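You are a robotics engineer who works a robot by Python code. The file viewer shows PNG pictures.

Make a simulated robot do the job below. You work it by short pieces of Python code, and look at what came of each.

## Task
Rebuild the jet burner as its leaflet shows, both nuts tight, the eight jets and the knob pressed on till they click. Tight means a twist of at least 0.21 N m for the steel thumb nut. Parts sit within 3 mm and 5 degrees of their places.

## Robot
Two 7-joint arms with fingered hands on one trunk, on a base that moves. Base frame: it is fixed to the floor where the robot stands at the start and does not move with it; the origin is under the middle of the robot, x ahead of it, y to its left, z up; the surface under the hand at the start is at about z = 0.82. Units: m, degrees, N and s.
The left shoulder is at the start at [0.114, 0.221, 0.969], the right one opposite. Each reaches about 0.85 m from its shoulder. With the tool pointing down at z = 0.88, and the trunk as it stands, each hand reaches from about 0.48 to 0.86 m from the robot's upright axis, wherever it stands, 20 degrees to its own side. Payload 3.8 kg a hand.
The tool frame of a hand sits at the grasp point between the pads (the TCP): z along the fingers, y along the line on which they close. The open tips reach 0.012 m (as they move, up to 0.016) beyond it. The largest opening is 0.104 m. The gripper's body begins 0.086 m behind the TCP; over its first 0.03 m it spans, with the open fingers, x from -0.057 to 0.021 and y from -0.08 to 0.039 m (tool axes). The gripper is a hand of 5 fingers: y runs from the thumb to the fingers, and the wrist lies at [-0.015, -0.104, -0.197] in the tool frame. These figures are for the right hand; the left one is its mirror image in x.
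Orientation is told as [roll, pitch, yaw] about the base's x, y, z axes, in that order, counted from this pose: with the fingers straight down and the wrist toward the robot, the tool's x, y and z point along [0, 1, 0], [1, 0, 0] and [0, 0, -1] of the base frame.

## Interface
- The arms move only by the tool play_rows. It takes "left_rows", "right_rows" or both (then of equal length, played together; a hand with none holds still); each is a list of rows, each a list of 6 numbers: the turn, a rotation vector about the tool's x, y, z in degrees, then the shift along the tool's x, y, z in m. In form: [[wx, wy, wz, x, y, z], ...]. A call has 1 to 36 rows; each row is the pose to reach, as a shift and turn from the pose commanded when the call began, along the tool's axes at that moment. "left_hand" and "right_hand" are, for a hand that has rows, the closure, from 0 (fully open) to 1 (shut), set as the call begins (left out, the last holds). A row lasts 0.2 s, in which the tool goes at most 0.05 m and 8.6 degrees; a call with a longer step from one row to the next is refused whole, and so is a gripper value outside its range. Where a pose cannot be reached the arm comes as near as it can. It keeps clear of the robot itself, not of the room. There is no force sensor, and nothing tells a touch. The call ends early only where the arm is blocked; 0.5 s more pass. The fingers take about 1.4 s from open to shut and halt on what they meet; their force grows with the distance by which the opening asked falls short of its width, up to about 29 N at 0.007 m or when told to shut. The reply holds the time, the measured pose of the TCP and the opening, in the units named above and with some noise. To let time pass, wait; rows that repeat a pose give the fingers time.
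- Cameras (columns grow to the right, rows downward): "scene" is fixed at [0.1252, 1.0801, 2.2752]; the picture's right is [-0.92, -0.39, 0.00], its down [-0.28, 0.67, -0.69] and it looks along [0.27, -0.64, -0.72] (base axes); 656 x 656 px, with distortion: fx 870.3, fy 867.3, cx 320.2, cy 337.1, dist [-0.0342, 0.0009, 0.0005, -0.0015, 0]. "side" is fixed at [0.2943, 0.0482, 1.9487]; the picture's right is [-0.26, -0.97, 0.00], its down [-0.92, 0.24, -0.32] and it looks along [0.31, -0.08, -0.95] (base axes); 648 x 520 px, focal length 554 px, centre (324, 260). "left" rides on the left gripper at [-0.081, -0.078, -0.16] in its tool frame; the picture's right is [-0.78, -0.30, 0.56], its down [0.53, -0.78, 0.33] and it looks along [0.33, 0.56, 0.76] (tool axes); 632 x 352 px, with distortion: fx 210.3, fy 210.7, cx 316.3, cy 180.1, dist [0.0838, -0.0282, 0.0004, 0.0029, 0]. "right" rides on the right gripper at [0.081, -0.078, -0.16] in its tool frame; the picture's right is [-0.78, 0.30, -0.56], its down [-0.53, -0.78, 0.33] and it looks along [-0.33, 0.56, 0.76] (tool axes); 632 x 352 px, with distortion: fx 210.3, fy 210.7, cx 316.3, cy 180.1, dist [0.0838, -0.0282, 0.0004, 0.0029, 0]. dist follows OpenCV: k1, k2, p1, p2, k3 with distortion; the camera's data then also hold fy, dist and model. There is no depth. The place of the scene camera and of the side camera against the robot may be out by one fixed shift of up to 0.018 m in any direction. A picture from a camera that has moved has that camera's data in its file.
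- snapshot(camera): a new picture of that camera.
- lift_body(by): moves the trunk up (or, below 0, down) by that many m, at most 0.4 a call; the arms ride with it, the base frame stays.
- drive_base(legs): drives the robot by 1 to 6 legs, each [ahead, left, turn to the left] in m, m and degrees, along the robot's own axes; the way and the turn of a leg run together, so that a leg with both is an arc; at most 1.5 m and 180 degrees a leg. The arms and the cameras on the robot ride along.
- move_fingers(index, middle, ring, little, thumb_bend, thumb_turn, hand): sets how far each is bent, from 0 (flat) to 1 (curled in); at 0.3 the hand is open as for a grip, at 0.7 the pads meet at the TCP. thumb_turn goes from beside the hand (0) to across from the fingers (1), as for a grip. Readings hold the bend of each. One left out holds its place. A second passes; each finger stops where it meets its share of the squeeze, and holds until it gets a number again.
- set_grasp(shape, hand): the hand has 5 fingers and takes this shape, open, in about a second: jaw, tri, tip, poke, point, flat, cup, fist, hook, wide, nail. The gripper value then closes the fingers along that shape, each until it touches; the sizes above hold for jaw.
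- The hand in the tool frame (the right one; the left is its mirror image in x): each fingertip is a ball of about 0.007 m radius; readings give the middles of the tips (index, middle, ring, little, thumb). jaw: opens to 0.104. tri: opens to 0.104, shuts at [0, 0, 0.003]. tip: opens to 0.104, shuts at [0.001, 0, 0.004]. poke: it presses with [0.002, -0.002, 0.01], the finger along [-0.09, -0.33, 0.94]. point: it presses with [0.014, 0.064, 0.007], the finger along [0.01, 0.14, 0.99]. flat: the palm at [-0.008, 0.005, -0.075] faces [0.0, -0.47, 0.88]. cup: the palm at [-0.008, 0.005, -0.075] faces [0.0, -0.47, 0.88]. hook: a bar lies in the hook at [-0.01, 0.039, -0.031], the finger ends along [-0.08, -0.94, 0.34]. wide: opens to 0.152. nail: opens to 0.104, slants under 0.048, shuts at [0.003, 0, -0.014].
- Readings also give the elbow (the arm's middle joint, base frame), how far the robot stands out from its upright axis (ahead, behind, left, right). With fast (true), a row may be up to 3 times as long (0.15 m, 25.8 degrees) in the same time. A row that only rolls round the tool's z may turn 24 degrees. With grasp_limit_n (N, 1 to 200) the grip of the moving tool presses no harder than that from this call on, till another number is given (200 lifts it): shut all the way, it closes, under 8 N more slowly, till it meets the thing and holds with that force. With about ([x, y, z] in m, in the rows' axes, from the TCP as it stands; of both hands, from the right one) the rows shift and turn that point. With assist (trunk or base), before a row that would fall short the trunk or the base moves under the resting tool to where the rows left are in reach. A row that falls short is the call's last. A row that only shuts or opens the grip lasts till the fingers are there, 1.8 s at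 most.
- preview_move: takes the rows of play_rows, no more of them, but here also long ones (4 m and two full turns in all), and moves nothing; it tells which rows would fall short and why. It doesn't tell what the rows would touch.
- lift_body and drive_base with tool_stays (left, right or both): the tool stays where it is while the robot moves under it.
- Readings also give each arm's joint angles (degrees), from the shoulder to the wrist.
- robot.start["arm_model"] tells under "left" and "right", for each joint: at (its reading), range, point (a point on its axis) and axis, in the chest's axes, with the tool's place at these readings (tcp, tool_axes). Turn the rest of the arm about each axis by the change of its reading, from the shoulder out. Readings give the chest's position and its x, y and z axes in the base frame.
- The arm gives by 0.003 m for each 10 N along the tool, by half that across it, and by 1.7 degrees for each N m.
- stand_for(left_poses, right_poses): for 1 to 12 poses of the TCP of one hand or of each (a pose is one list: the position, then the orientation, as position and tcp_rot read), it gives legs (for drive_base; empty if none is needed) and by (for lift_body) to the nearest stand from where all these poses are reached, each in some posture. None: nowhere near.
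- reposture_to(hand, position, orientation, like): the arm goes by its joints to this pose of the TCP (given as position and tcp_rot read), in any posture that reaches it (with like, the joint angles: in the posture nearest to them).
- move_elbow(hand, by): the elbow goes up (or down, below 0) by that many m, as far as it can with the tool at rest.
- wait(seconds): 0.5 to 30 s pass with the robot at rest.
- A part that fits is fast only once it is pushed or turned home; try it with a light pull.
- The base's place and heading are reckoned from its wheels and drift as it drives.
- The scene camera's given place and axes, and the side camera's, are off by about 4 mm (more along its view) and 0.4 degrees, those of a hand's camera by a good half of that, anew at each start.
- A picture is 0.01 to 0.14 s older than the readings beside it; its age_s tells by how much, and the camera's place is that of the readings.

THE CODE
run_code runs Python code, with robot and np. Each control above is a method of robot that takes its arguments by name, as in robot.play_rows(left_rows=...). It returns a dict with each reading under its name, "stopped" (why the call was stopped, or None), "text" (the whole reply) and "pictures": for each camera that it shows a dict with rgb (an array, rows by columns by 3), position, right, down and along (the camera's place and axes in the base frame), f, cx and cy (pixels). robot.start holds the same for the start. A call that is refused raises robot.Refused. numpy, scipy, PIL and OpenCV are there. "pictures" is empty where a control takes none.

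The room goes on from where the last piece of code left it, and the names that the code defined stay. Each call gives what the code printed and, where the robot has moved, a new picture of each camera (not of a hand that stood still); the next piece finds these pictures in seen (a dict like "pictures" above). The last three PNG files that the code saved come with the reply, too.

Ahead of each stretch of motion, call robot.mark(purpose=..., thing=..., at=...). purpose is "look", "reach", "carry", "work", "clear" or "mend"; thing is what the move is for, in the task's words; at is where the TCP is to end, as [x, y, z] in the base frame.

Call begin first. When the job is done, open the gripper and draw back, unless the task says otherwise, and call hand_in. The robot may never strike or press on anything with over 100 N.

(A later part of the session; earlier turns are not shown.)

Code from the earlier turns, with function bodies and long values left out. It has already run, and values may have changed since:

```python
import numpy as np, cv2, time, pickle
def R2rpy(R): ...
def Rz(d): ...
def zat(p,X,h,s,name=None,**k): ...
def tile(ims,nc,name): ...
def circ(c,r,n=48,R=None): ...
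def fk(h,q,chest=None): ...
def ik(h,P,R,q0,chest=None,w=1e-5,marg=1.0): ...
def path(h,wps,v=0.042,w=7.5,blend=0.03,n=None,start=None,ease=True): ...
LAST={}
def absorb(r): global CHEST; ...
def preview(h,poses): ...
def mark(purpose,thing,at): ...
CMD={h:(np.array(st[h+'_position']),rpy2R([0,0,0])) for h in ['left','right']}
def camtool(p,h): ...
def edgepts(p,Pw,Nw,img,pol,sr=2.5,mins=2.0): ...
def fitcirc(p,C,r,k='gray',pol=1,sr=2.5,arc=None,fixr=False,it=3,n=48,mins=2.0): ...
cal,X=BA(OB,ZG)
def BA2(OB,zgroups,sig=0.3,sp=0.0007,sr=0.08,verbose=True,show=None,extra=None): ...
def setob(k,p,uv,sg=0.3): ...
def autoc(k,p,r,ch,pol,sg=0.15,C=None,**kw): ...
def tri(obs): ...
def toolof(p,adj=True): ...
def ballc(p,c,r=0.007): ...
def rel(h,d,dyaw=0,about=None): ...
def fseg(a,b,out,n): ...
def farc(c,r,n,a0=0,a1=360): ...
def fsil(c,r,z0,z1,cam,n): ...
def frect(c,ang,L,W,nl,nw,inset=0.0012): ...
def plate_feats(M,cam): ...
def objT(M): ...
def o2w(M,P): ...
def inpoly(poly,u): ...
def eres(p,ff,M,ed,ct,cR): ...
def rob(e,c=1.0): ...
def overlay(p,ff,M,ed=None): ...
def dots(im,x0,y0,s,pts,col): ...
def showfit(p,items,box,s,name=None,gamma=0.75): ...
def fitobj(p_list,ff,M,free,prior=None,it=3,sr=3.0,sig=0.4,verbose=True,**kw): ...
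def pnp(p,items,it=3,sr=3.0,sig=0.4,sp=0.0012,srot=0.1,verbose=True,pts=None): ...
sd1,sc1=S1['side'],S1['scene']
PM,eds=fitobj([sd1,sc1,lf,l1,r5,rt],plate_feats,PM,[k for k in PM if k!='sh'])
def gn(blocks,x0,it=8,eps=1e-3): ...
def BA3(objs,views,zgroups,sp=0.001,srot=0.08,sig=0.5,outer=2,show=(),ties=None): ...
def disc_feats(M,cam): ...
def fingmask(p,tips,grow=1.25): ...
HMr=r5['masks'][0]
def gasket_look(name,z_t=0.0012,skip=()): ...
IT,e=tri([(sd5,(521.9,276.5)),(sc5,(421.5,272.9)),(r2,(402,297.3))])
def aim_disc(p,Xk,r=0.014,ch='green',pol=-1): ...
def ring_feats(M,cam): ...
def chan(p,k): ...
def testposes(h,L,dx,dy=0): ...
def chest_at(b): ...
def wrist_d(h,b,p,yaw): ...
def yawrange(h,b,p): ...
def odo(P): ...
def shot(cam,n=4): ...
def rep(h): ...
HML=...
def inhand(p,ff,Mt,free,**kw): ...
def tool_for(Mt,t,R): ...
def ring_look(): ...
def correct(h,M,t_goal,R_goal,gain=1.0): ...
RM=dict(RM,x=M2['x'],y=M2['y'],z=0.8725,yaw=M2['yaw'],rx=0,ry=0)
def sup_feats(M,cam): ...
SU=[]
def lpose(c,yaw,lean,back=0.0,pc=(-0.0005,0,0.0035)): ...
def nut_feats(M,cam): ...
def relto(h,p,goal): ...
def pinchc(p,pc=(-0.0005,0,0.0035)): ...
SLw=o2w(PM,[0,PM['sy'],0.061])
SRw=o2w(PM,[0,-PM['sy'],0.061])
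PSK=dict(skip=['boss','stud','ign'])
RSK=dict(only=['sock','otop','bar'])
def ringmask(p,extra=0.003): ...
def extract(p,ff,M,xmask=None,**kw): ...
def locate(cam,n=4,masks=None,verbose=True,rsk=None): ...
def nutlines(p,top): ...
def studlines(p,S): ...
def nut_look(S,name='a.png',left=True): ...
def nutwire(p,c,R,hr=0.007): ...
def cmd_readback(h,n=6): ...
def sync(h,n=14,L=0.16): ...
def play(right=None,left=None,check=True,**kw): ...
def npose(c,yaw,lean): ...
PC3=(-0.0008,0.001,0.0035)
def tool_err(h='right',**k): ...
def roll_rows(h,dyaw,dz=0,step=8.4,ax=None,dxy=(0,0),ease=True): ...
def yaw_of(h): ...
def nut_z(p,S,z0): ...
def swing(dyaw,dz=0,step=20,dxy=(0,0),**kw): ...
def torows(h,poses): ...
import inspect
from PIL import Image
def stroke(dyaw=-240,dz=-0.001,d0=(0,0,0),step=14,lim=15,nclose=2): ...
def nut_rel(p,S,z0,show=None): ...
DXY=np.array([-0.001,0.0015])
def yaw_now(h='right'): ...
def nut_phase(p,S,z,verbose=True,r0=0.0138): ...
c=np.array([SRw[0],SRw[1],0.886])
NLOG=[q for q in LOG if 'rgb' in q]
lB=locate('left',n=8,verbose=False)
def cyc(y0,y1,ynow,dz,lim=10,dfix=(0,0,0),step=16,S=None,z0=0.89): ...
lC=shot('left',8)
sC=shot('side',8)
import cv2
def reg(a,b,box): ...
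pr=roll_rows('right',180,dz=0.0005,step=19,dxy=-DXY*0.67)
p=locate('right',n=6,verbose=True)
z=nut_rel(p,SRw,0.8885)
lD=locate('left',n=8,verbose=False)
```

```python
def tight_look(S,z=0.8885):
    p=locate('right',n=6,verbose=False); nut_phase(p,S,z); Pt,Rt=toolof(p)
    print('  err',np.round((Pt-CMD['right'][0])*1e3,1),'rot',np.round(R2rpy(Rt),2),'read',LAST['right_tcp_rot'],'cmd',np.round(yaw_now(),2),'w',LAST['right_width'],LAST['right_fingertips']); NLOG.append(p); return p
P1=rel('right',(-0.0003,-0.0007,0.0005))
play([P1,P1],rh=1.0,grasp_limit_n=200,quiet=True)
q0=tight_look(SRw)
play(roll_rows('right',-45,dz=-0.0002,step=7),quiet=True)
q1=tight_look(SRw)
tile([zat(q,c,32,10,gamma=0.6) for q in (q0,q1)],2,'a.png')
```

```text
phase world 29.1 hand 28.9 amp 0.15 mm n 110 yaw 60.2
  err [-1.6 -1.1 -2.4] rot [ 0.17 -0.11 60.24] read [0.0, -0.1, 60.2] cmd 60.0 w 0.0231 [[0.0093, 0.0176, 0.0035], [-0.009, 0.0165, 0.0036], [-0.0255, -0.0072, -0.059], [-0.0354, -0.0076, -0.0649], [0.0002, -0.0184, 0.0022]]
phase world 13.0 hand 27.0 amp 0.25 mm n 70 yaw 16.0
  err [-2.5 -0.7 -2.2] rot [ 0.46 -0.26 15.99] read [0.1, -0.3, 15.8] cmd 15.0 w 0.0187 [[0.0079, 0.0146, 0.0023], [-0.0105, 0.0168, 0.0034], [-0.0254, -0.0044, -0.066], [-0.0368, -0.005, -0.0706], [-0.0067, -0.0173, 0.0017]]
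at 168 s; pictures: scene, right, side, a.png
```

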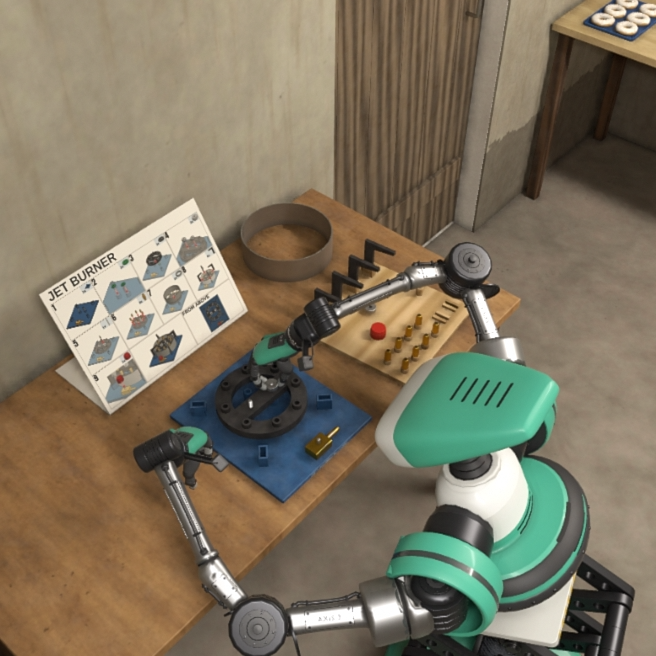

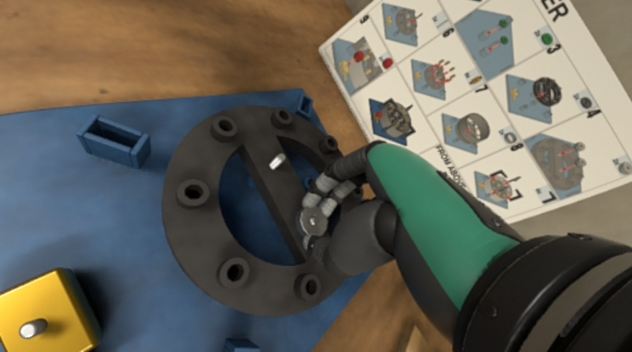

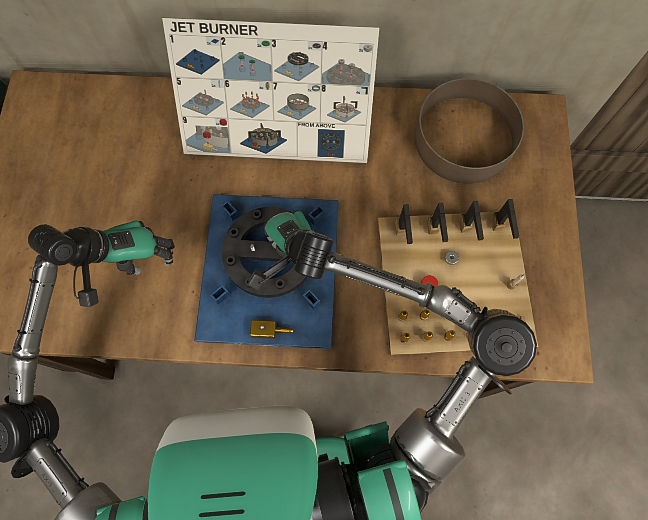

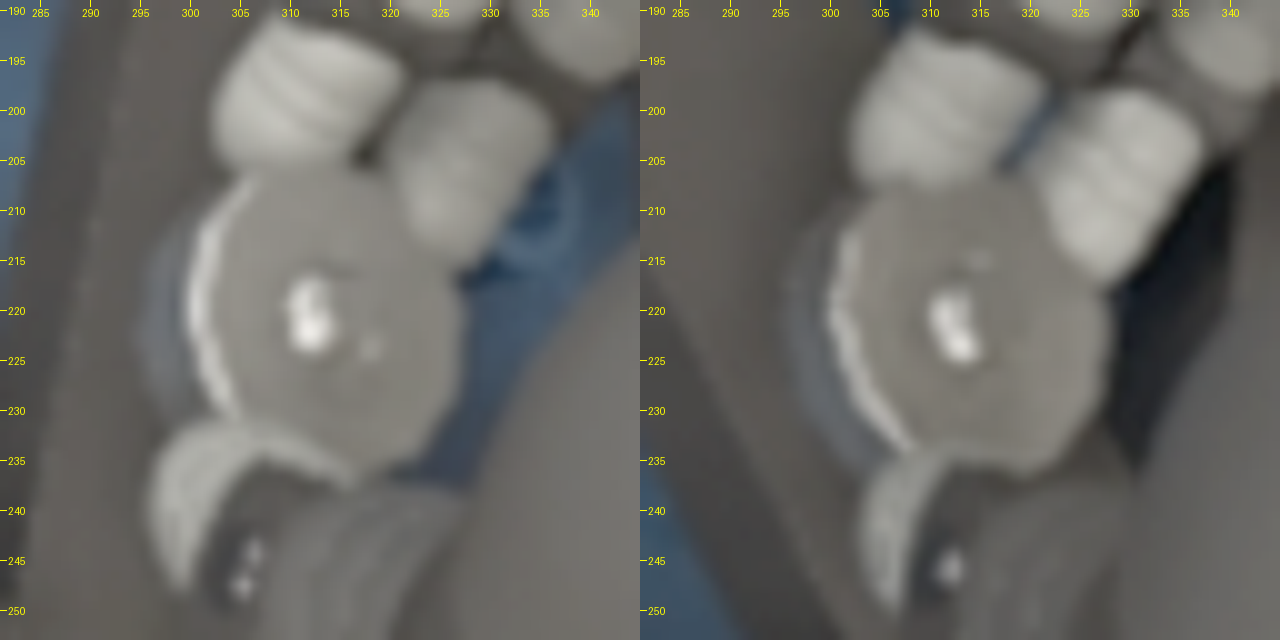

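```python
def yaw_avg(h='right',cam=None,n=6):
    cam=cam or h; v=[]
    for i in range(n):
        p=shot(cam,1); v.append(R2rpy(toolof(p,adj=False)[1])[2])
    return np.mean(v),np.std(v)
y_before=yaw_avg(n=12)
play([CMD['right']],rh=0.63,quiet=True)
q2=tight_look(SRw); y_after=yaw_avg(n=12); print(y_before,y_after); nut_rel(q2,SRw,0.8885)
```

```text
phase world 12.6 hand 27.5 amp 0.18 mm n 180 yaw 15.1
  err [-1.2 -1.8 -2.5] rot [ 0.3  -0.21 15.13] read [0.0, -0.1, 15.1] cmd 15.0 w 0.0387 [[0.0089, 0.0261, 0.0037], [-0.0087, 0.0276, 0.0041], [-0.0252, -0.0072, -0.0554], [-0.0363, -0.0079, -0.063], [-0.0011, -0.0269, 0.0028]]
(np.float64(15.739994196156344), np.float64(1.7763568394002505e-15)) (np.float64(15.166498749276778), np.float64(3.552713678800501e-15))
nut [0.6902 0.0163 0.0145] stud [0.6864 0.0181 0.0027] z by map 0.8882 z by stud 0.8944 lateral -0.22 0.39
at 170 s; pictures: scene, right, side
```

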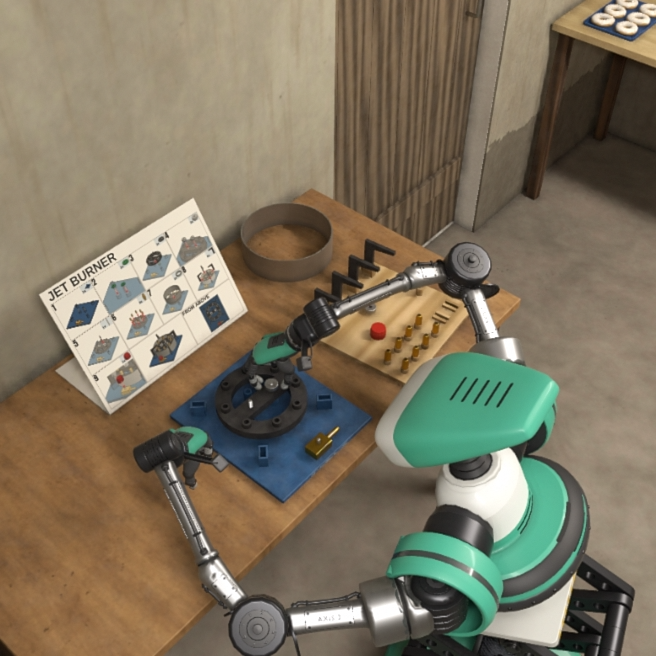

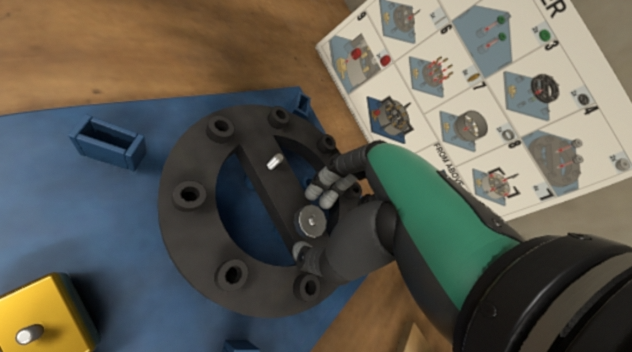

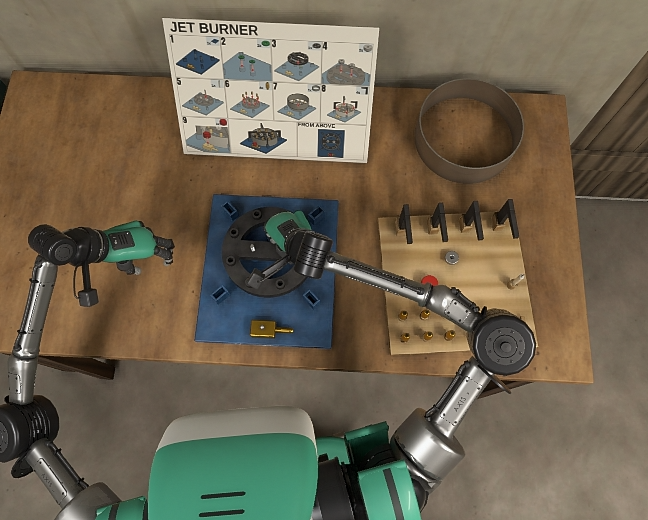

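```python
print(X.keys(), X.get('N1'))
N1c=np.array([0.5947,-0.3228,0.8430]); LEAN=-16
mark('reach','second steel thumb nut',lpose(N1c,-101.7,LEAN,0,PC3)[0])
P0,R0=CMD['right']
wps=[(P0+[0,0,0.035],R0),lpose([0.63,-0.10,0.97],-40,-6,0,PC3),lpose(N1c,-101.7,LEAN,0.125,PC3),lpose(N1c,-101.7,LEAN,0.04,PC3)]
pp=path('right',wps); print(len(pp)); print(preview('right',pp)[:600])
for P,R in pp: print(np.round(P,3),np.round(R2rpy(R),0))
```

```text
dict_keys(['J1', 'J2', 'J3', 'J4', 'J5', 'J6', 'J7', 'J8', 'G1', 'G2', 'N1', 'N2', 'K', 'T_nl', 'T_nr', 'T_fl', 'P_fl', 'P_fr', 'P_nl', 'P_nr', 'SL', 'SR', 'IS', 'V', 'Q_fl', 'Q_fr', 'Q_nr', 'Q_nl', 'RH1', 'RH2']) [ 0.5947 -0.3228  0.847 ]
18
right hand would fall short: row 15 (row 15: joint 1, 6 at its end (1 is at the shoulder); short by 0.029 m and 8.0 degrees; another posture of the arm reaches the last pose; with assist the robot looks for a place from which the rows are in reach)
right fingertips at the last pose, as now bent (base frame): [[0.596, -0.346, 0.884], [0.579, -0.348, 0.879], [0.545, -0.317, 0.932], [0.532, -0.316, 0.936], [0.583, -0.294, 0.882]]
[0.692 0.018 0.904] [0. 0. 0.]
[0.685 0.006 0.928] [ 1. -0. -4.]
[ 0.674 -0.016  0.938] [  2.   0. -11.]
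[ 0.662 -0.037  0.947] [  3.   0. -19.]
[ 0.651 -0.059  0.957] [  4.   1. -26.]
[ 0.639 -0.081  0.966] [  5.   1. -34.]
[ 0.629 -0.104  0.972] [  6.   1. -41.]
[ 0.62  -0.13   0.973] [  7.   1. -48.]
[ 0.612 -0.157  0.972] [  8.   1. -56.]
[ 0.603 -0.183  0.971] [ 10.   1. -63.]
[ 0.595 -0.21   0.97 ] [ 11.   1. -70.]
[ 0.587 -0.237  0.969] [ 12.   2. -78.]
[ 0.578 -0.264  0.969] [ 13.   2. -85.]
[ 0.57  -0.291  0.968] [ 14.   3. -92.]
[ 0.564 -0.317  0.961] [ 15.   4. -99.]
[ 0.573 -0.323  0.921] [  15.    4. -101.]
[ 0.581 -0.323  0.895] [  15.    4. -101.]
[ 0.583 -0.322  0.885] [  15.    4. -101.]
at 170 s; pictures: scene, side
```

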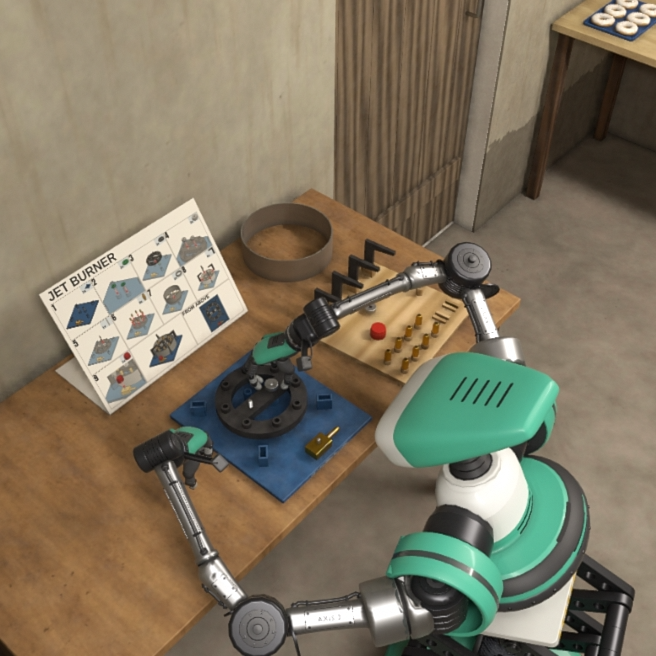

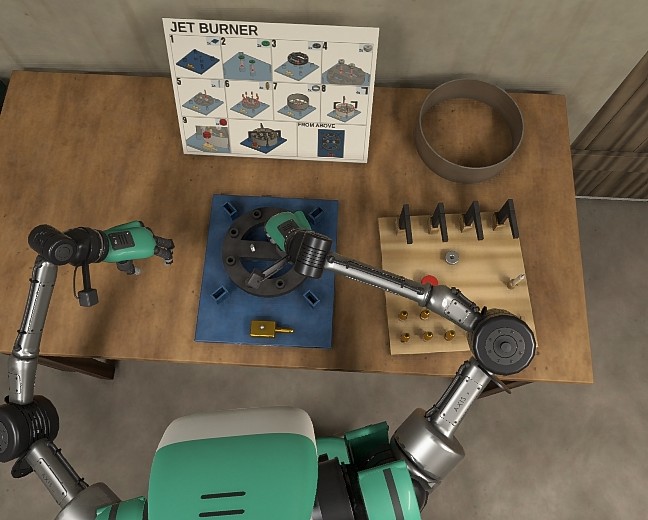

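```python
def tryp(h,wps,**k):
    pp=path(h,wps,**k); t=preview(h,pp); return len(pp),t.split('\n')[0][:260]
for yaw in(-101.7,-95,-90):
  for zz in(0.91,0.895):
    wps=[(P0+[0,0,0.035],R0),lpose([0.61,-0.10,0.935],-50,-6,0,PC3),lpose([0.565,-0.22,zz+0.005],-85,-14,0,PC3),lpose([0.568,-0.31,zz-0.01],yaw,LEAN,0,PC3),lpose(N1c,yaw,LEAN,0.035,PC3),lpose(N1c,yaw,LEAN,0.0,PC3)]
    print(yaw,zz,tryp('right',wps))
g=lpose(N1c,-101.7,LEAN,0,PC3); g2=lpose(N1c,-101.7,LEAN,0.1,PC3)
print(robot.stand_for(right_poses=[[*map(float,x[0]),*map(float,R2rpy(x[1]))] for x in(g,g2)])['text'])
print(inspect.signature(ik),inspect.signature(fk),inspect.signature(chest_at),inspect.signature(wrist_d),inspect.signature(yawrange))
```

```text
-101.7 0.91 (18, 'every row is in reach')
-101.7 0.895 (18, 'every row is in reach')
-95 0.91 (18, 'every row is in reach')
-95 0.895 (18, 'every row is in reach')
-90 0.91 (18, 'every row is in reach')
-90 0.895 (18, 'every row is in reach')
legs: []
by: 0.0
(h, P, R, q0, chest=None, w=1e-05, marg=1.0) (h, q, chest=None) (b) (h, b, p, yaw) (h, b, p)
at 170 s; pictures: scene, side
```

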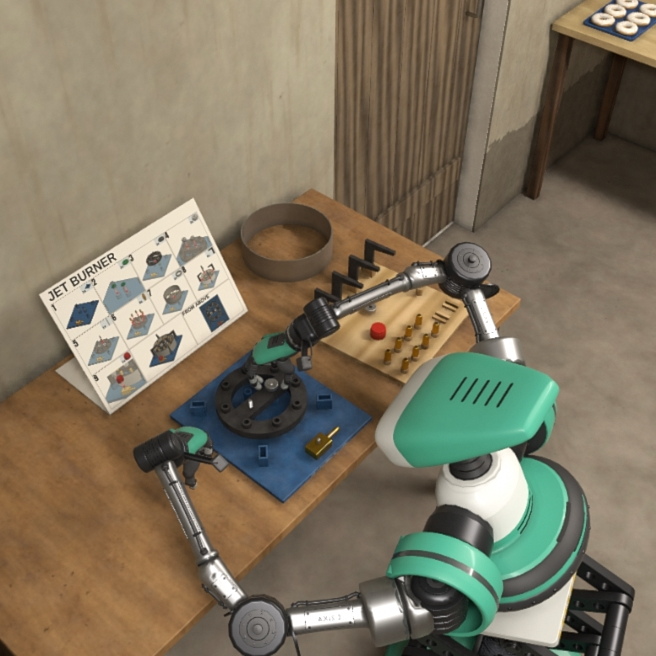

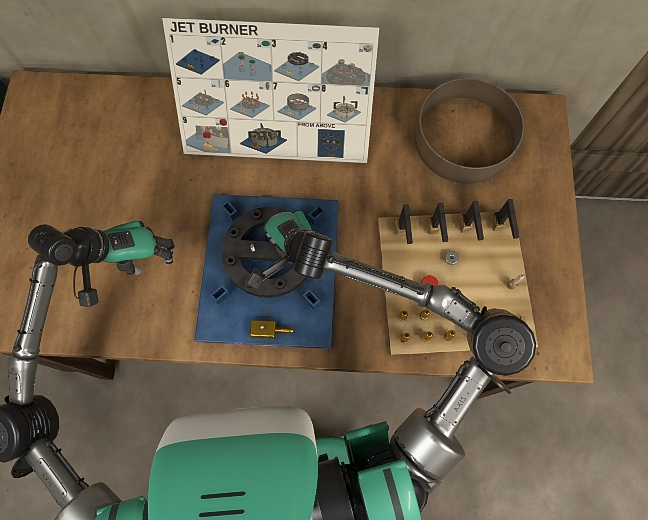

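```python
from scipy.spatial import cKDTree
print(SU)
def chain(pts,rs,step=0.006):
    out=[]
    for (a,ra),(b,rb) in zip(zip(pts,rs),zip(pts[1:],rs[1:])):
        a=np.array(a,float);b=np.array(b,float); n=max(2,int(np.linalg.norm(b-a)/step)+1)
        for s in np.linspace(0,1,n): out.append([*(a+(b-a)*s),ra+(rb-ra)*s])
    return out
def handS(h='right',w=0.039,shape='tri'):
    yt=w/2+0.0075; S=[]; N=[]
    def add(nm,c): S.extend(c); N.extend([nm]*len(c))
    ext={'tri':[('index',0.0092,0.013),('middle',-0.0085,-0.008)],'tip':[('index',0.001,0.013)],'jaw':[('index',0.006,0.013),('middle',-0.011,-0.008),('ring',-0.028,-0.028),('little',-0.043,-0.047)]}[shape]
    for nm,x,xb in ext:
        zt=-0.015 if nm=='little' else 0.004
        add(nm,chain([(x,yt,zt),(x+(xb-x)*.25,yt+0.012,zt-0.018),(xb*.7+x*.3,0.030+yt*0.45,-0.047),(xb,0.028,-0.09)],[0.0075,0.009,0.010,0.011]))
    for nm,xb,xt in(('middle',-0.008,-0.008),('ring',-0.028,-0.025),('little',-0.047,-0.037)):
        if nm not in [e[0] for e in ext]: add(nm,chain([(xt,-0.007,-0.055),(xb,0.018,-0.048),(xb,0.028,-0.09)],[0.008,0.010,0.011]))
    add('thumb',chain([(0,-yt,0.003),(0,-yt-0.012,-0.022),(0,-0.036-yt*0.4,-0.055),(-0.002,-0.055,-0.10)],[0.0075,0.010,0.018,0.022]))
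    for z,y0,y1 in((-0.098,-0.06,0.027),(-0.112,-0.068,0.015),(-0.135,-0.085,-0.01),(-0.16,-0.10,-0.04)):
        for x in(-0.045,-0.018,0.009): add('body',chain([(x,y0,z),(x,y1,z)],[0.012,0.012],0.01))
    add('wrist',[[-0.015,-0.104,-0.197,0.045]]); add('cam',[[0.081,-0.078,-0.16,0.025]])
    S=np.array(S)
    if h=='left': S[:,0]*=-1
    return S,np.array(N)
def cylpts(c,r,z0,z1,cap=True,d=0.003):
    P=[circ(np.array([c[0],c[1],z]),r,max(8,int(6.28*r/d))) for z in np.linspace(z0,z1,max(2,int((z1-z0)/d)+1))]
    if cap:
        for q in np.arange(0,r,d): P.append(circ(np.array([c[0],c[1],z1]),q,max(3,int(6.28*q/d))))
    return np.vstack(P)
def boxpts(M,lo,hi,d=0.003):
    g=np.stack(np.meshgrid(*[np.linspace(a,b,max(2,int((b-a)/d)+1)) for a,b in zip(lo,hi)],indexing='ij'),-1).reshape(-1,3)
    k=((g==np.array(lo))|(np.isclose(g,np.array(hi)))).any(1); g=g[k]
    return g@Rz(M['yaw']).T+np.array([M['x'],M['y'],M['z']])
def suppts(M): return np.vstack([boxpts(M,(0,-0.005,-0.104),(0.024,0.005,0)),boxpts(M,(0,-0.005,-0.014),(0.082,0.005,0))])
OBS={}
for i in range(4): OBS['SU%d'%i]=np.vstack([suppts(SU[i]),boxpts(SU[i],(-0.008,-0.012,-0.104),(0.032,0.012,-0.07))])
for i in range(1,9): OBS['J%d'%i]=np.vstack([cylpts(X['J%d'%i],0.007,0.832,0.8714),cylpts(X['J%d'%i],0.011,0.832,0.846)])
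OBS['K']=cylpts(X['K'],0.019,0.832,0.8547); OBS['I']=np.vstack([cylpts(IT,0.005,0.85,0.912),cylpts(IT,0.012,0.832,0.854)])
SOCK=[np.array([RM['x'],RM['y'],0.8857])+Rz(RM['yaw']+22.5+45*i)@[0.080,0,0] for i in range(8)]
OBS['socks']=np.vstack([cylpts(s,0.0095,0.8725,0.8857) for s in SOCK]); OBS['ring']=np.vstack([circ(np.array([RM['x'],RM['y'],0.8725]),r,150) for r in np.arange(0.06,0.0965,0.004)]+[boxpts(RM,(-0.018,-0.06,-0.003),(0.018,0.06,0))])
OBS['nutR']=cylpts(SRw,0.0145,0.879,0.889); OBS['studL']=cylpts(SLw,0.004,0.8725,0.892)
OBS['shield']=cylpts((0.79,-0.42),0.11,0.822,0.895,cap=False); OBS['valve']=np.vstack([cylpts(X['V'],0.003,0.85,0.868),cylpts(X['V'],0.025,0.83,0.853)])
OBS['slots']=np.vstack([boxpts(dict(PM,yaw=PM['yaw']+a),(0.116,-0.009,0),(0.150,0.009,0.031)) for a in(45,135,225,315)])
def clear(h,poses,w=0.039,shape='tri',skip=(),extra=None,thr=0.02,sub=3,start=None,verbose=True):
    S,N=handS(h,w,shape)
    if extra is not None: S=np.vstack([S,extra]); N=np.r_[N,['load']*len(extra)]
    ps=[start or CMD[h]]+list(poses); best={}
    T={k:cKDTree(v) for k,v in OBS.items() if k not in skip}
    for i in range(1,len(ps)):
        for s in np.arange(1,sub+1)/sub:
            W=(S[:,:3]@ps[i-1][1].T+ps[i-1][0])*(1-s)+(S[:,:3]@ps[i][1].T+ps[i][0])*s
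            for k,t in T.items():
                d=t.query(W,distance_upper_bound=0.09)[0]-S[:,3]; j=np.argmin(d)
                if d[j]<best.get(k,(thr,))[0]: best[k]=(d[j],i,N[j])
            d=W[:,2]-S[:,3]-0.832; j=np.argmin(d)
            if d[j]<best.get('table',(thr,))[0]: best['table']=(d[j],i,N[j])
    if verbose: print('clear:',', '.join('%s %.0fmm row%d %s'%(k,v[0]*1e3,v[1],v[2]) for k,v in sorted(best.items(),key=lambda x:x[1][0])))
    return best
wps=[(P0+[0,0,0.035],R0),lpose([0.61,-0.10,0.935],-50,-6,0,PC3),lpose([0.565,-0.22,0.915],-85,-14,0,PC3),lpose([0.568,-0.31,0.90],-101.7,LEAN,0,PC3),lpose(N1c,-101.7,LEAN,0.035,PC3)]
pp=path('right',wps); clear('right',pp,thr=0.03); clear('right',pp+[lpose(N1c,-101.7,LEAN,0.0,PC3)],thr=0.03); print(len(pp),preview('right',pp)[:80])
```

```text
[{'La': np.float64(0.08122783190485339), 'Lw': np.float64(0.022999004815072818), 'ht': np.float64(0.009276663953556474), 'hr': np.float64(0.016989252142603793), 'T': np.float64(0.009351715256436672), 'Hv': 0.068, 'rx': np.float64(0.1753244634137387), 'ry': np.float64(0.06732728568211335), 'yaw': np.float64(168.36328936794095), 'x': np.float64(0.7009256381140684), 'y': np.float64(-0.2418767764110796), 'z': np.float64(0.936210144303142)}, {'La': np.float64(0.08072159072065495), 'Lw': np.float64(0.022876265879392257), 'ht': np.float64(0.009013686782240817), 'hr': np.float64(0.017786132260828643), 'T': np.float64(0.009583221119651132), 'Hv': 0.068, 'rx': np.float64(0.012757711135800756), 'ry': np.float64(0.35354194292651114), 'yaw': np.float64(168.2078097896459), 'x': np.float64(0.6863992558901957), 'y': np.float64(-0.3106724447910679), 'z': np.float64(0.9366309316301759)}, {'La': np.float64(0.08072550931108888), 'Lw': np.float64(0.021888449834690918), 'ht': np.float64(0.009275703039363516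), 'hr': np.float64(0.017271087419351183), 'T': np.float64(0.009574525031732567), 'Hv': 0.068, 'rx': np.float64(0.164187378002153), 'ry': np.float64(0.23800802653188988), 'yaw': np.float64(168.27755346709375), 'x': np.float64(0.6724835265872229), 'y': np.float64(-0.37940728129535767), 'z': np.float64(0.9362800794938004)}, {'La': np.float64(0.08143207470060627), 'Lw': np.float64(0.022477905774640844), 'ht': np.float64(0.009149392871418709), 'hr': np.float64(0.01734376923551793), 'T': np.float64(0.009156296123612252), 'Hv': 0.068, 'rx': np.float64(0.1796986791864892), 'ry': np.float64(0.03115335440453705), 'yaw': np.float64(168.22685516745085), 'x': np.float64(0.6584638861730897), 'y': np.float64(-0.44814023536186237), 'z': np.float64(0.9364634314565357)}]
clear: SU2 -5mm row17 index, nutR 4mm row1 thumb, ring 10mm row1 index, SU0 11mm row12 index, socks 14mm row1 thumb, SU1 16mm row14 index
clear: SU2 -5mm row17 index, table 1mm row18 middle, nutR 4mm row1 thumb, ring 10mm row1 index, SU0 11mm row12 index, socks 14mm row1 thumb, SU1 16mm row14 index, K 18mm row18 thumb
17 every row is in reach
right fingertips at the last pose, as now bent (base frame
at 170 s; pictures: scene, side
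```

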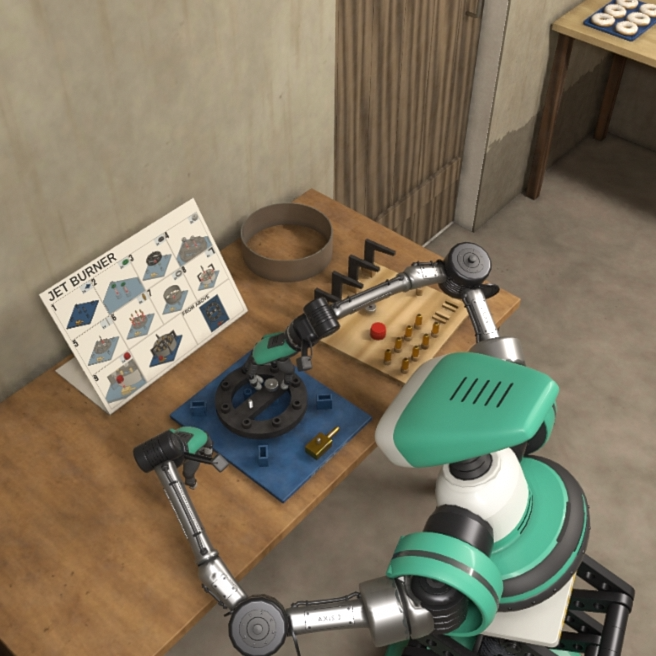

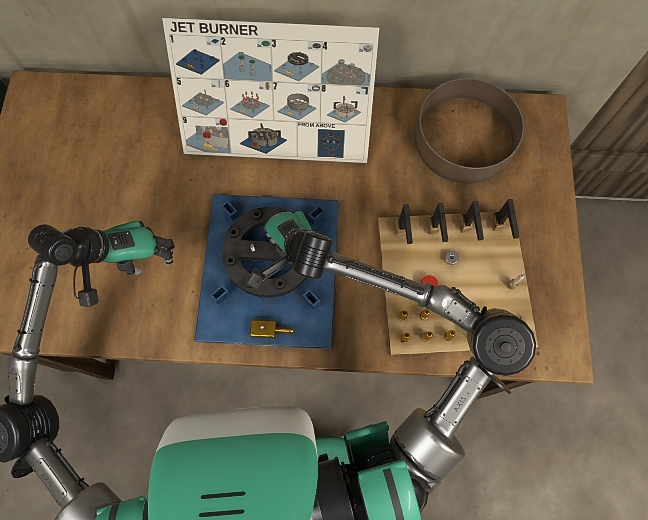

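```python
R0=np.array([[0.,1,0],[1,0,0],[0,0,-1]])
print(R2rpy(CMD['right'][1]),R2rpy(CMD['left'][1]))
import types,dis
used=set()
def names(co):
    for i in dis.get_instructions(co):
        if i.opname=='LOAD_GLOBAL': used.add(i.argval)
    for k in co.co_consts:
        if isinstance(k,types.CodeType): names(k)
G_=dict(globals())
for k,v in G_.items():
    if isinstance(v,types.FunctionType) and v.__globals__ is globals(): names(v.__code__)
print(sorted(n for n in used if n in G_ and not isinstance(G_[n],(types.FunctionType,types.ModuleType))))
print(sorted(n for n,v in G_.items() if isinstance(v,types.FunctionType)))
wps=[rel('right',(0,0,0.035)),lpose([0.61,-0.10,0.935],-50,-6,0,PC3),lpose([0.565,-0.22,0.915],-85,-14,0,PC3),lpose([0.568,-0.31,0.90],-101.7,LEAN,0,PC3),lpose(N1c,-101.7,LEAN,0.035,PC3)]
pp=path('right',wps); clear('right',pp,thr=0.03); clear('right',pp+[lpose(N1c,-101.7,LEAN,0.0,PC3)],thr=0.03); print(len(pp),preview('right',pp+[lpose(N1c,-101.7,LEAN,0.0,PC3)])[:400])
```

```text
[ 0.  0. 15.] [  0.   0. -80.]
['AM', 'AX', 'CAL', 'CH0', 'CHEST', 'CMD', 'DXY', 'GM', 'HM', 'HML', 'HML2', 'HMr', 'LAST', 'LOG', 'MNT', 'NH', 'NLOG', 'OB', 'OBS', 'ODO', 'PC3', 'PIC', 'PM', 'PSK', 'R0', 'RCT', 'RM', 'RMh2', 'RSK', 'Rot', 'S0', 'SH', 'SRw', 'X', 'cKDTree', 'cams', 'fc_t', 'robot', 'used']
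['BA', 'BA2', 'BA3', 'R2rpy', 'Rx', 'Ry', 'Rz', '_chan', '_extract', '_play', 'absorb', 'aim_disc', 'autoc', 'ballc', 'boxpts', 'cB', 'cT', 'campose', 'camtool', 'chain', 'chan', 'chest_at', 'circ', 'clear', 'cmd_readback', 'correct', 'crop', 'cyc', 'cylpts', 'dense', 'disc_feats', 'dots', 'edgepts', 'eres', 'extract', 'f', 'farc', 'fingmask', 'fitcirc', 'fitobj', 'fk', 'frect', 'fseg', 'fsil', 'gasket_look', 'gn', 'handS', 'ik', 'inhand', 'inpoly', 'intr', 'lU', 'least_squares', 'locate', 'lpose', 'mark', 'names', 'npose', 'nut_feats', 'nut_look', 'nut_phase', 'nut_rel', 'nut_z', 'nutlines', 'nutwire', 'o2w', 'objT', 'odo', 'onz', 'ortho', 'overlay', 'path', 'pinchc', 'plate_feats', 'play', 'pnp', 'pose', 'preview', 'proj', 'projc', 'rT', 'rU', 'rawcam', 'ray', 'rectify', 'reg', 'rel', 'relto', 'rep', 'ring_feats', 'ring_look', 'ringmask', 'rob', 'roll_rows', 'rpy2R', 'rv', 'sB', 'sT', 'samp', 'setob', 'shot', 'showfit', 'snap', 'stroke', 'studlines', 'sup_feats', 'suppts', 'swing', 'sync', 'testposes', 'tight_look', 'tile', 'tool_err', 'tool_for', 'toolof', 'torows', 'tri', 'tryp', 'u2', 'u5', 'unprojc', 'wrist_d', 'yaw_avg', 'yaw_now', 'yaw_of', 'yawrange', 'zat', 'zc', 'zoom']
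clear: nutR 4mm row1 thumb, SU2 6mm row19 index, ring 10mm row1 index, SU1 13mm row19 thumb, socks 14mm row1 thumb, SU0 16mm row14 index
clear: table 1mm row20 middle, SU2 3mm row20 index, nutR 4mm row1 thumb, ring 10mm row1 index, SU1 11mm row20 thumb, socks 14mm row1 thumb, SU0 16mm row14 index, K 25mm row20 thumb
19 right hand would fall short: row 15, 16, 17, 18 (row 15: joint 1, 6 at its end (1 is at the shoulder); short by 0.014 m and 3.0 degrees; another posture of the arm reaches the last pose; with assist the robot looks for a place from which the rows are in reach)
right fingertips at the last pose, as now bent (base frame): [[0.6, -0.347, 0.845], [0.584, -0.345, 0.841], [0.558, -0.306, 0.894], [0.546,
at 170 s; pictures: scene, side
```

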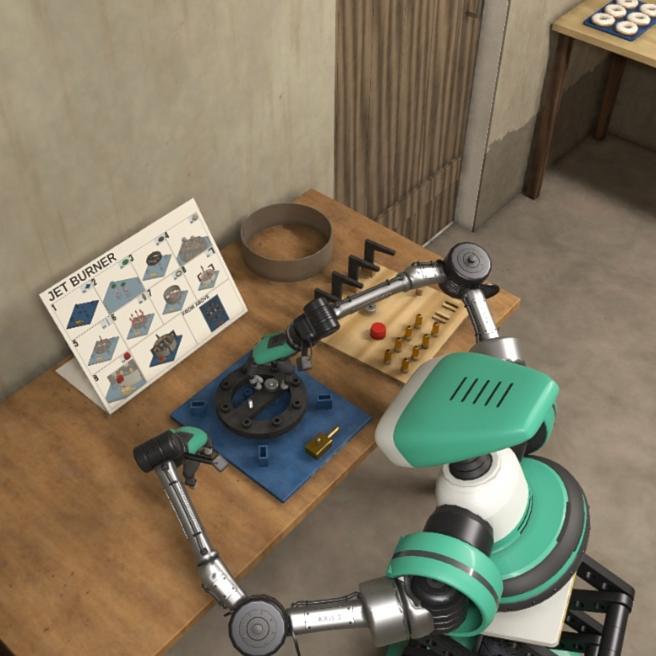

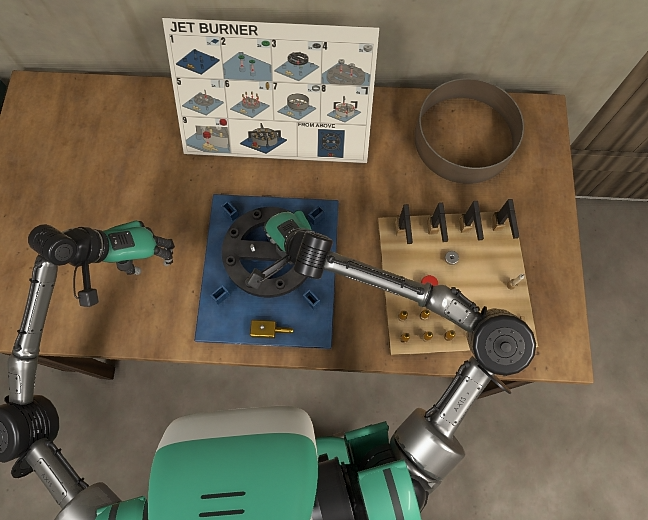

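```python
LEAN=-17
for yf in(-101.7,-105):
 for (ya,xa,za,yb,xb,zb) in((-55,0.555,0.905,-88,0.572,0.885),(-65,0.565,0.90,-92,0.575,0.88),(-70,0.575,0.895,-95,0.578,0.875),(-45,0.55,0.90,-80,0.565,0.88)):
    wps=[rel('right',(0,0,0.035)),lpose([0.61,-0.10,0.93],-30,-5,0,PC3),lpose([xa,-0.22,za],ya,-10,0,PC3),lpose([xb,-0.305,zb],yb,-15,0,PC3),lpose(N1c,yf,LEAN,0.025,PC3)]
    pp=path('right',wps); fin=[lpose(N1c,yf,LEAN,0.0,PC3)]
    print(yf,ya,yb,len(pp),preview('right',pp+fin).split('\n')[0][:150]); clear('right',pp+fin,thr=0.02,skip=('nutR','ring','socks'))
```

```text
-101.7 -55 -88 19 every row is in reach
clear: table 1mm row20 middle, SU2 5mm row20 index, SU1 12mm row20 thumb, SU0 13mm row11 index
-101.7 -65 -92 19 every row is in reach
clear: table 1mm row20 middle, SU2 5mm row20 index, SU0 8mm row12 index, SU1 12mm row20 thumb
-101.7 -70 -95 19 every row is in reach
clear: table 1mm row20 middle, SU0 3mm row12 index, SU2 5mm row20 index, SU1 9mm row15 index, K 19mm row17 thumb
-101.7 -45 -80 20 every row is in reach
clear: table 1mm row21 middle, SU2 5mm row21 index, SU1 12mm row21 thumb, SU0 16mm row11 index, K 18mm row17 thumb
-105 -55 -88 19 every row is in reach
clear: table 1mm row20 middle, SU2 7mm row20 index, SU1 10mm row20 thumb, SU0 14mm row10 index
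-105 -65 -92 19 every row is in reach
clear: table 1mm row20 middle, SU2 7mm row20 index, SU0 8mm row11 index, SU1 10mm row20 thumb
-105 -70 -95 19 every row is in reach
clear: table 1mm row20 middle, SU0 3mm row12 index, SU2 7mm row20 index, SU1 9mm row15 index, K 19mm row16 thumb
-105 -45 -80 20 every row is in reach
clear: table 1mm row21 middle, SU2 7mm row21 index, SU1 10mm row21 thumb, SU0 16mm row10 index, K 18mm row16 thumb
at 170 s; pictures: scene, side
```

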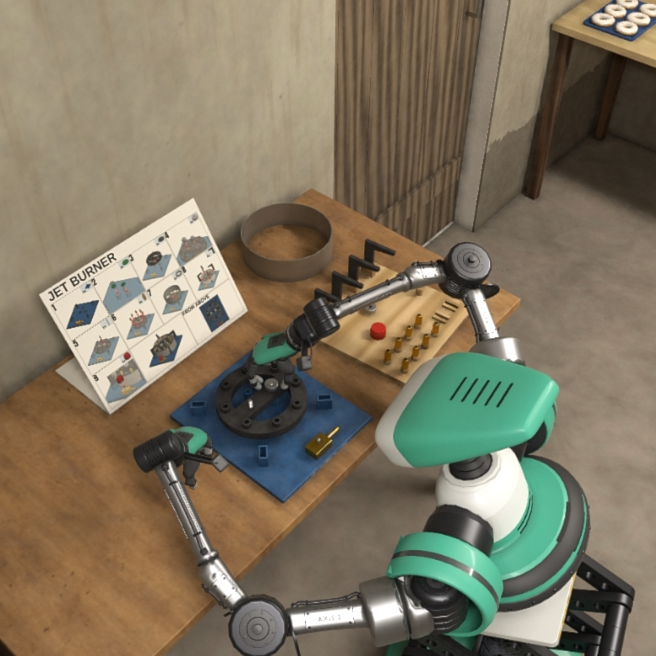

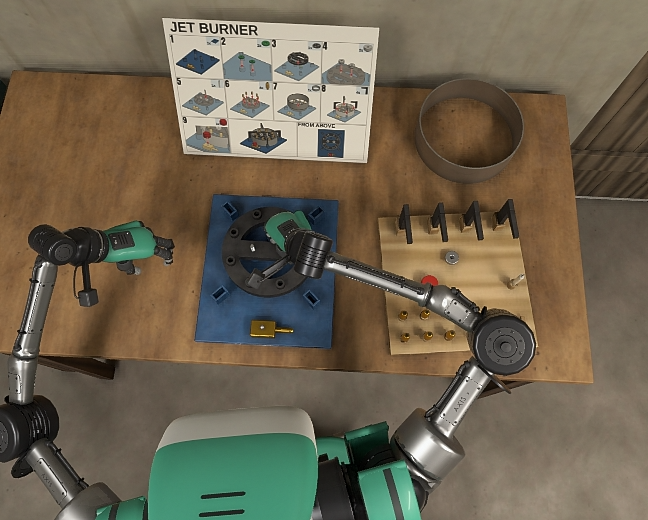

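```python
YF=-105
mark('reach','second steel thumb nut',lpose(N1c,YF,LEAN,0,PC3)[0])
wps=[rel('right',(0,0,0.035)),lpose([0.605,-0.10,0.93],-30,-5,0,PC3),lpose([0.55,-0.22,0.905],-55,-10,0,PC3),lpose([0.570,-0.305,0.885],-88,-15,0,PC3),lpose(N1c,YF,LEAN,0.025,PC3)]
pp=path('right',wps); clear('right',pp)
play(pp,rh=0.61)
p=shot('right',6); p['masks']=[HMr]; pN=p
top=np.array([0.5947,-0.3228,0.8475])
Image.fromarray(p['rgb'].astype(np.uint8)).resize((1264,704),Image.BICUBIC).save('b.png')
zat(p,top,36,12,'a.png',lines=nutlines(p,top),gamma=0.8); print(toolof(p)[0]-CMD['right'][0])
```

```text
clear: nutR 4mm row1 thumb, SU2 8mm row19 index, ring 10mm row1 index, SU1 11mm row19 thumb, socks 14mm row1 thumb, SU0 18mm row10 index
right t 174.0 pos [ 0.5882 -0.3208  0.8708] err mm [ 0.5 -0.9  0.3] rot [16.9, 0.1, -104.7] cmd [  17.    0. -105.] w 0.04 q [135.7, 86.6, -100.7, 118.5, 58.1, -115.6, 130.2] stopped None
[-0.0017 -0.0011 -0.0008]
at 174 s; pictures: scene, right, side, b.png, a.png
```

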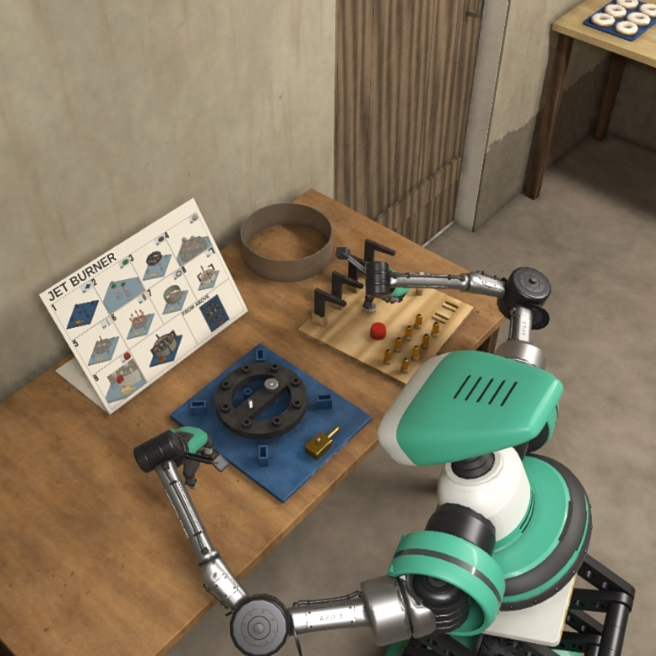

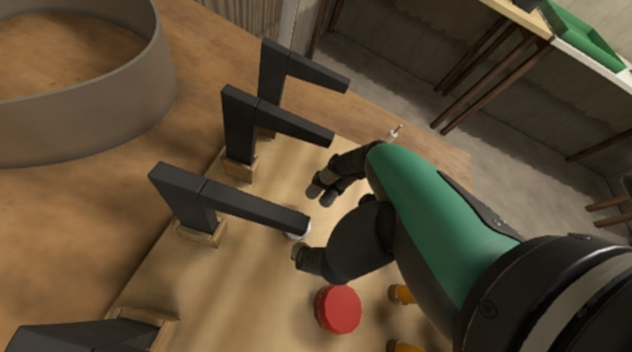

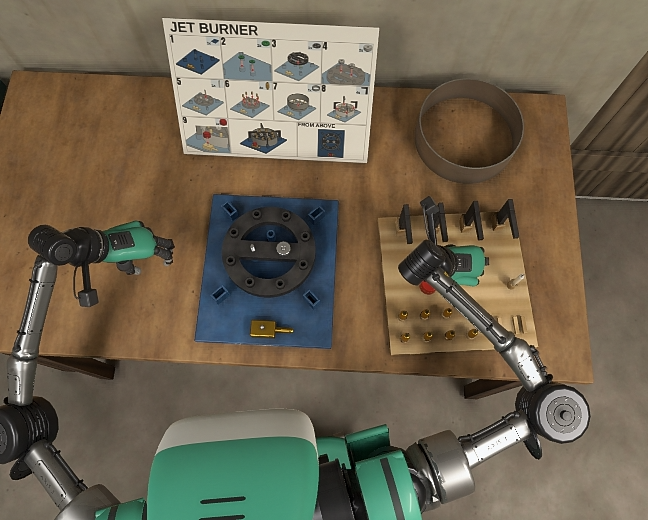

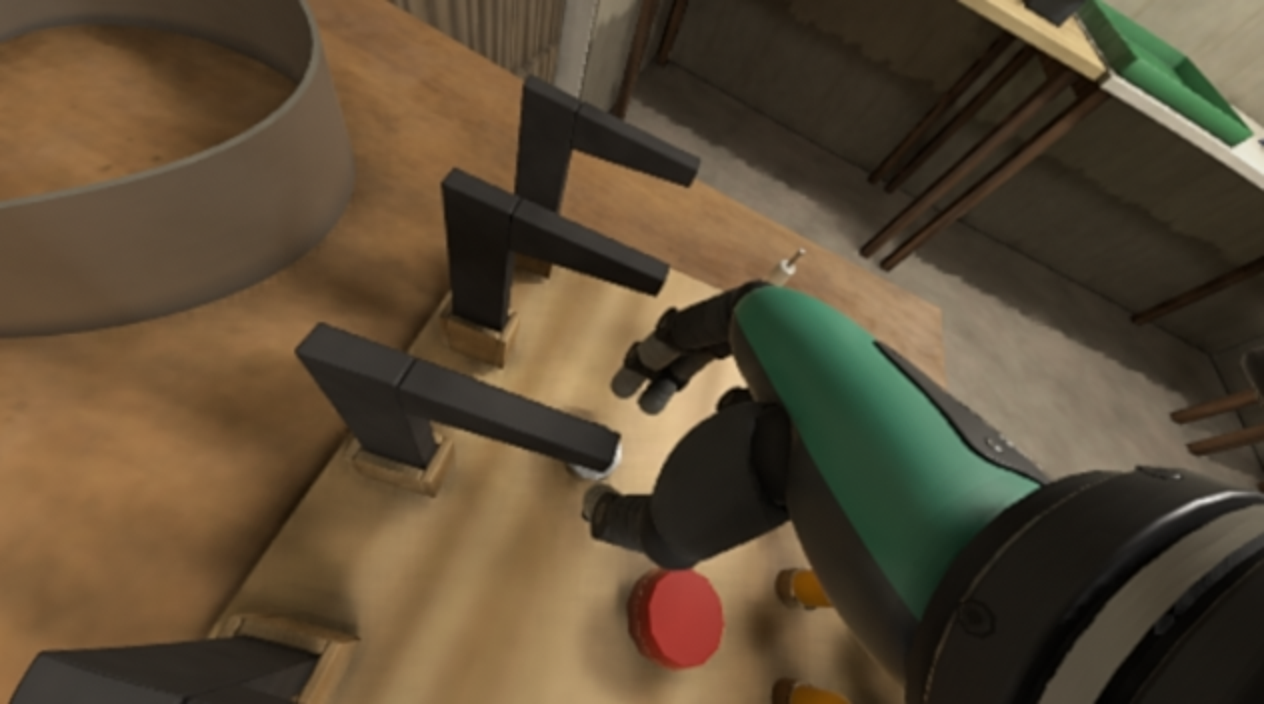

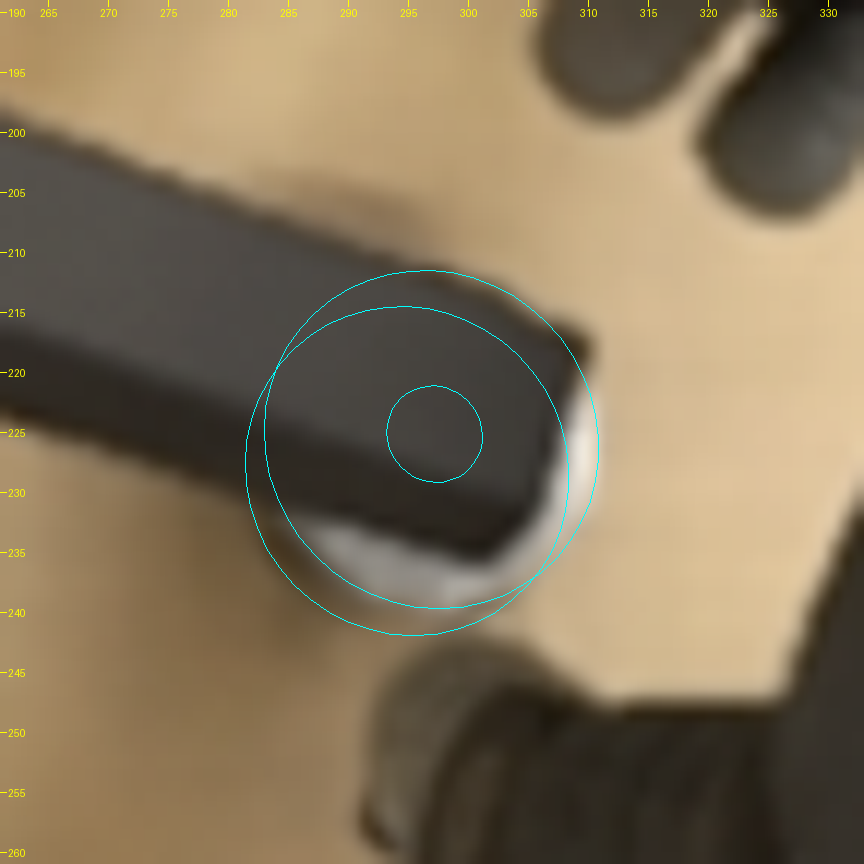

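```python
def locsup(n=6,idx=(1,2,3),cam='right'):
    p=shot(cam,n); p['masks']=[HMr if cam=='right' else HML]
    p['eds']=pnp(p,[(sup_feats,SU[i],{}) for i in idx],sp=0.0015,verbose=True); return p
p=locsup(); print((toolof(p)[0]-CMD['right'][0])*1e3, pinchc(p,PC3))
zat(p,top,36,12,'a.png',lines=nutlines(p,top),gamma=0.8)
```

```text
pnp right [ 0.18 -0.13 -0.83] [-0.11 -0.08  0.08] n 130 med 0.19
[-1.1772 -1.59   -1.5866] [ 0.5865 -0.3225  0.8653]
at 174 s; pictures: a.png
```

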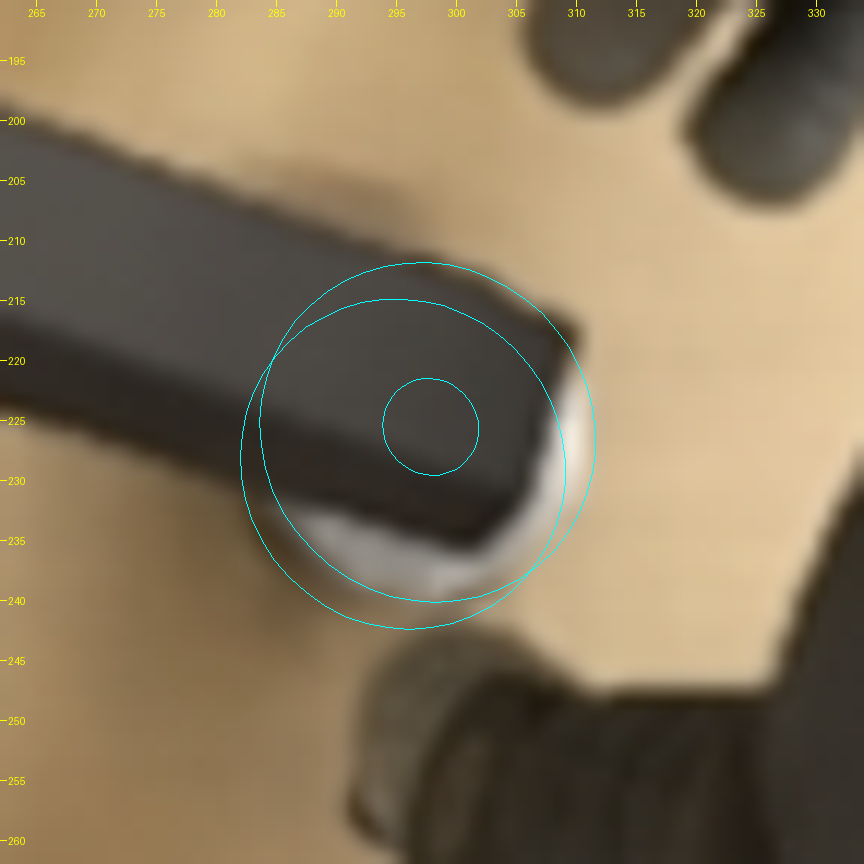

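```python
goal=lpose(N1c+[0.0002,-0.0003,0.0005],YF,LEAN,0,PC3); g=relto('right',p,goal)
pp=path('right',[g],v=0.012); print(len(pp)); play(pp)
p=locsup(); print((toolof(p)[0]-CMD['right'][0])*1e3, pinchc(p,PC3))
Pt,Rt=toolof(p); print(np.array(LAST['right_fingertips'])@Rt.T+Pt)
zat(p,top,36,12,'a.png',lines=nutlines(p,top),gamma=0.8)
```

```text
2
right t 174.7 pos [ 0.595  -0.3208  0.8494] err mm [-1.1 -0.3  0.7] rot [16.9, 0.1, -104.6] cmd [  17.    0. -105.] w 0.04 q [133.1, 86.1, -101.9, 118.0, 57.0, -112.7, 132.0] stopped None
pnp right [ 0.42 -0.1  -0.45] [-0.14 -0.14  0.02] n 110 med 0.2
[-1.6992 -0.9477 -1.4156] [ 0.5944 -0.3225  0.8437]
[[ 0.5966 -0.3503  0.8463]
 [ 0.5816 -0.3465  0.8413]
 [ 0.5573 -0.3042  0.8925]
 [ 0.5459 -0.3002  0.8954]
 [ 0.602  -0.2947  0.8445]]
at 175 s; pictures: scene, right, side, a.png
```

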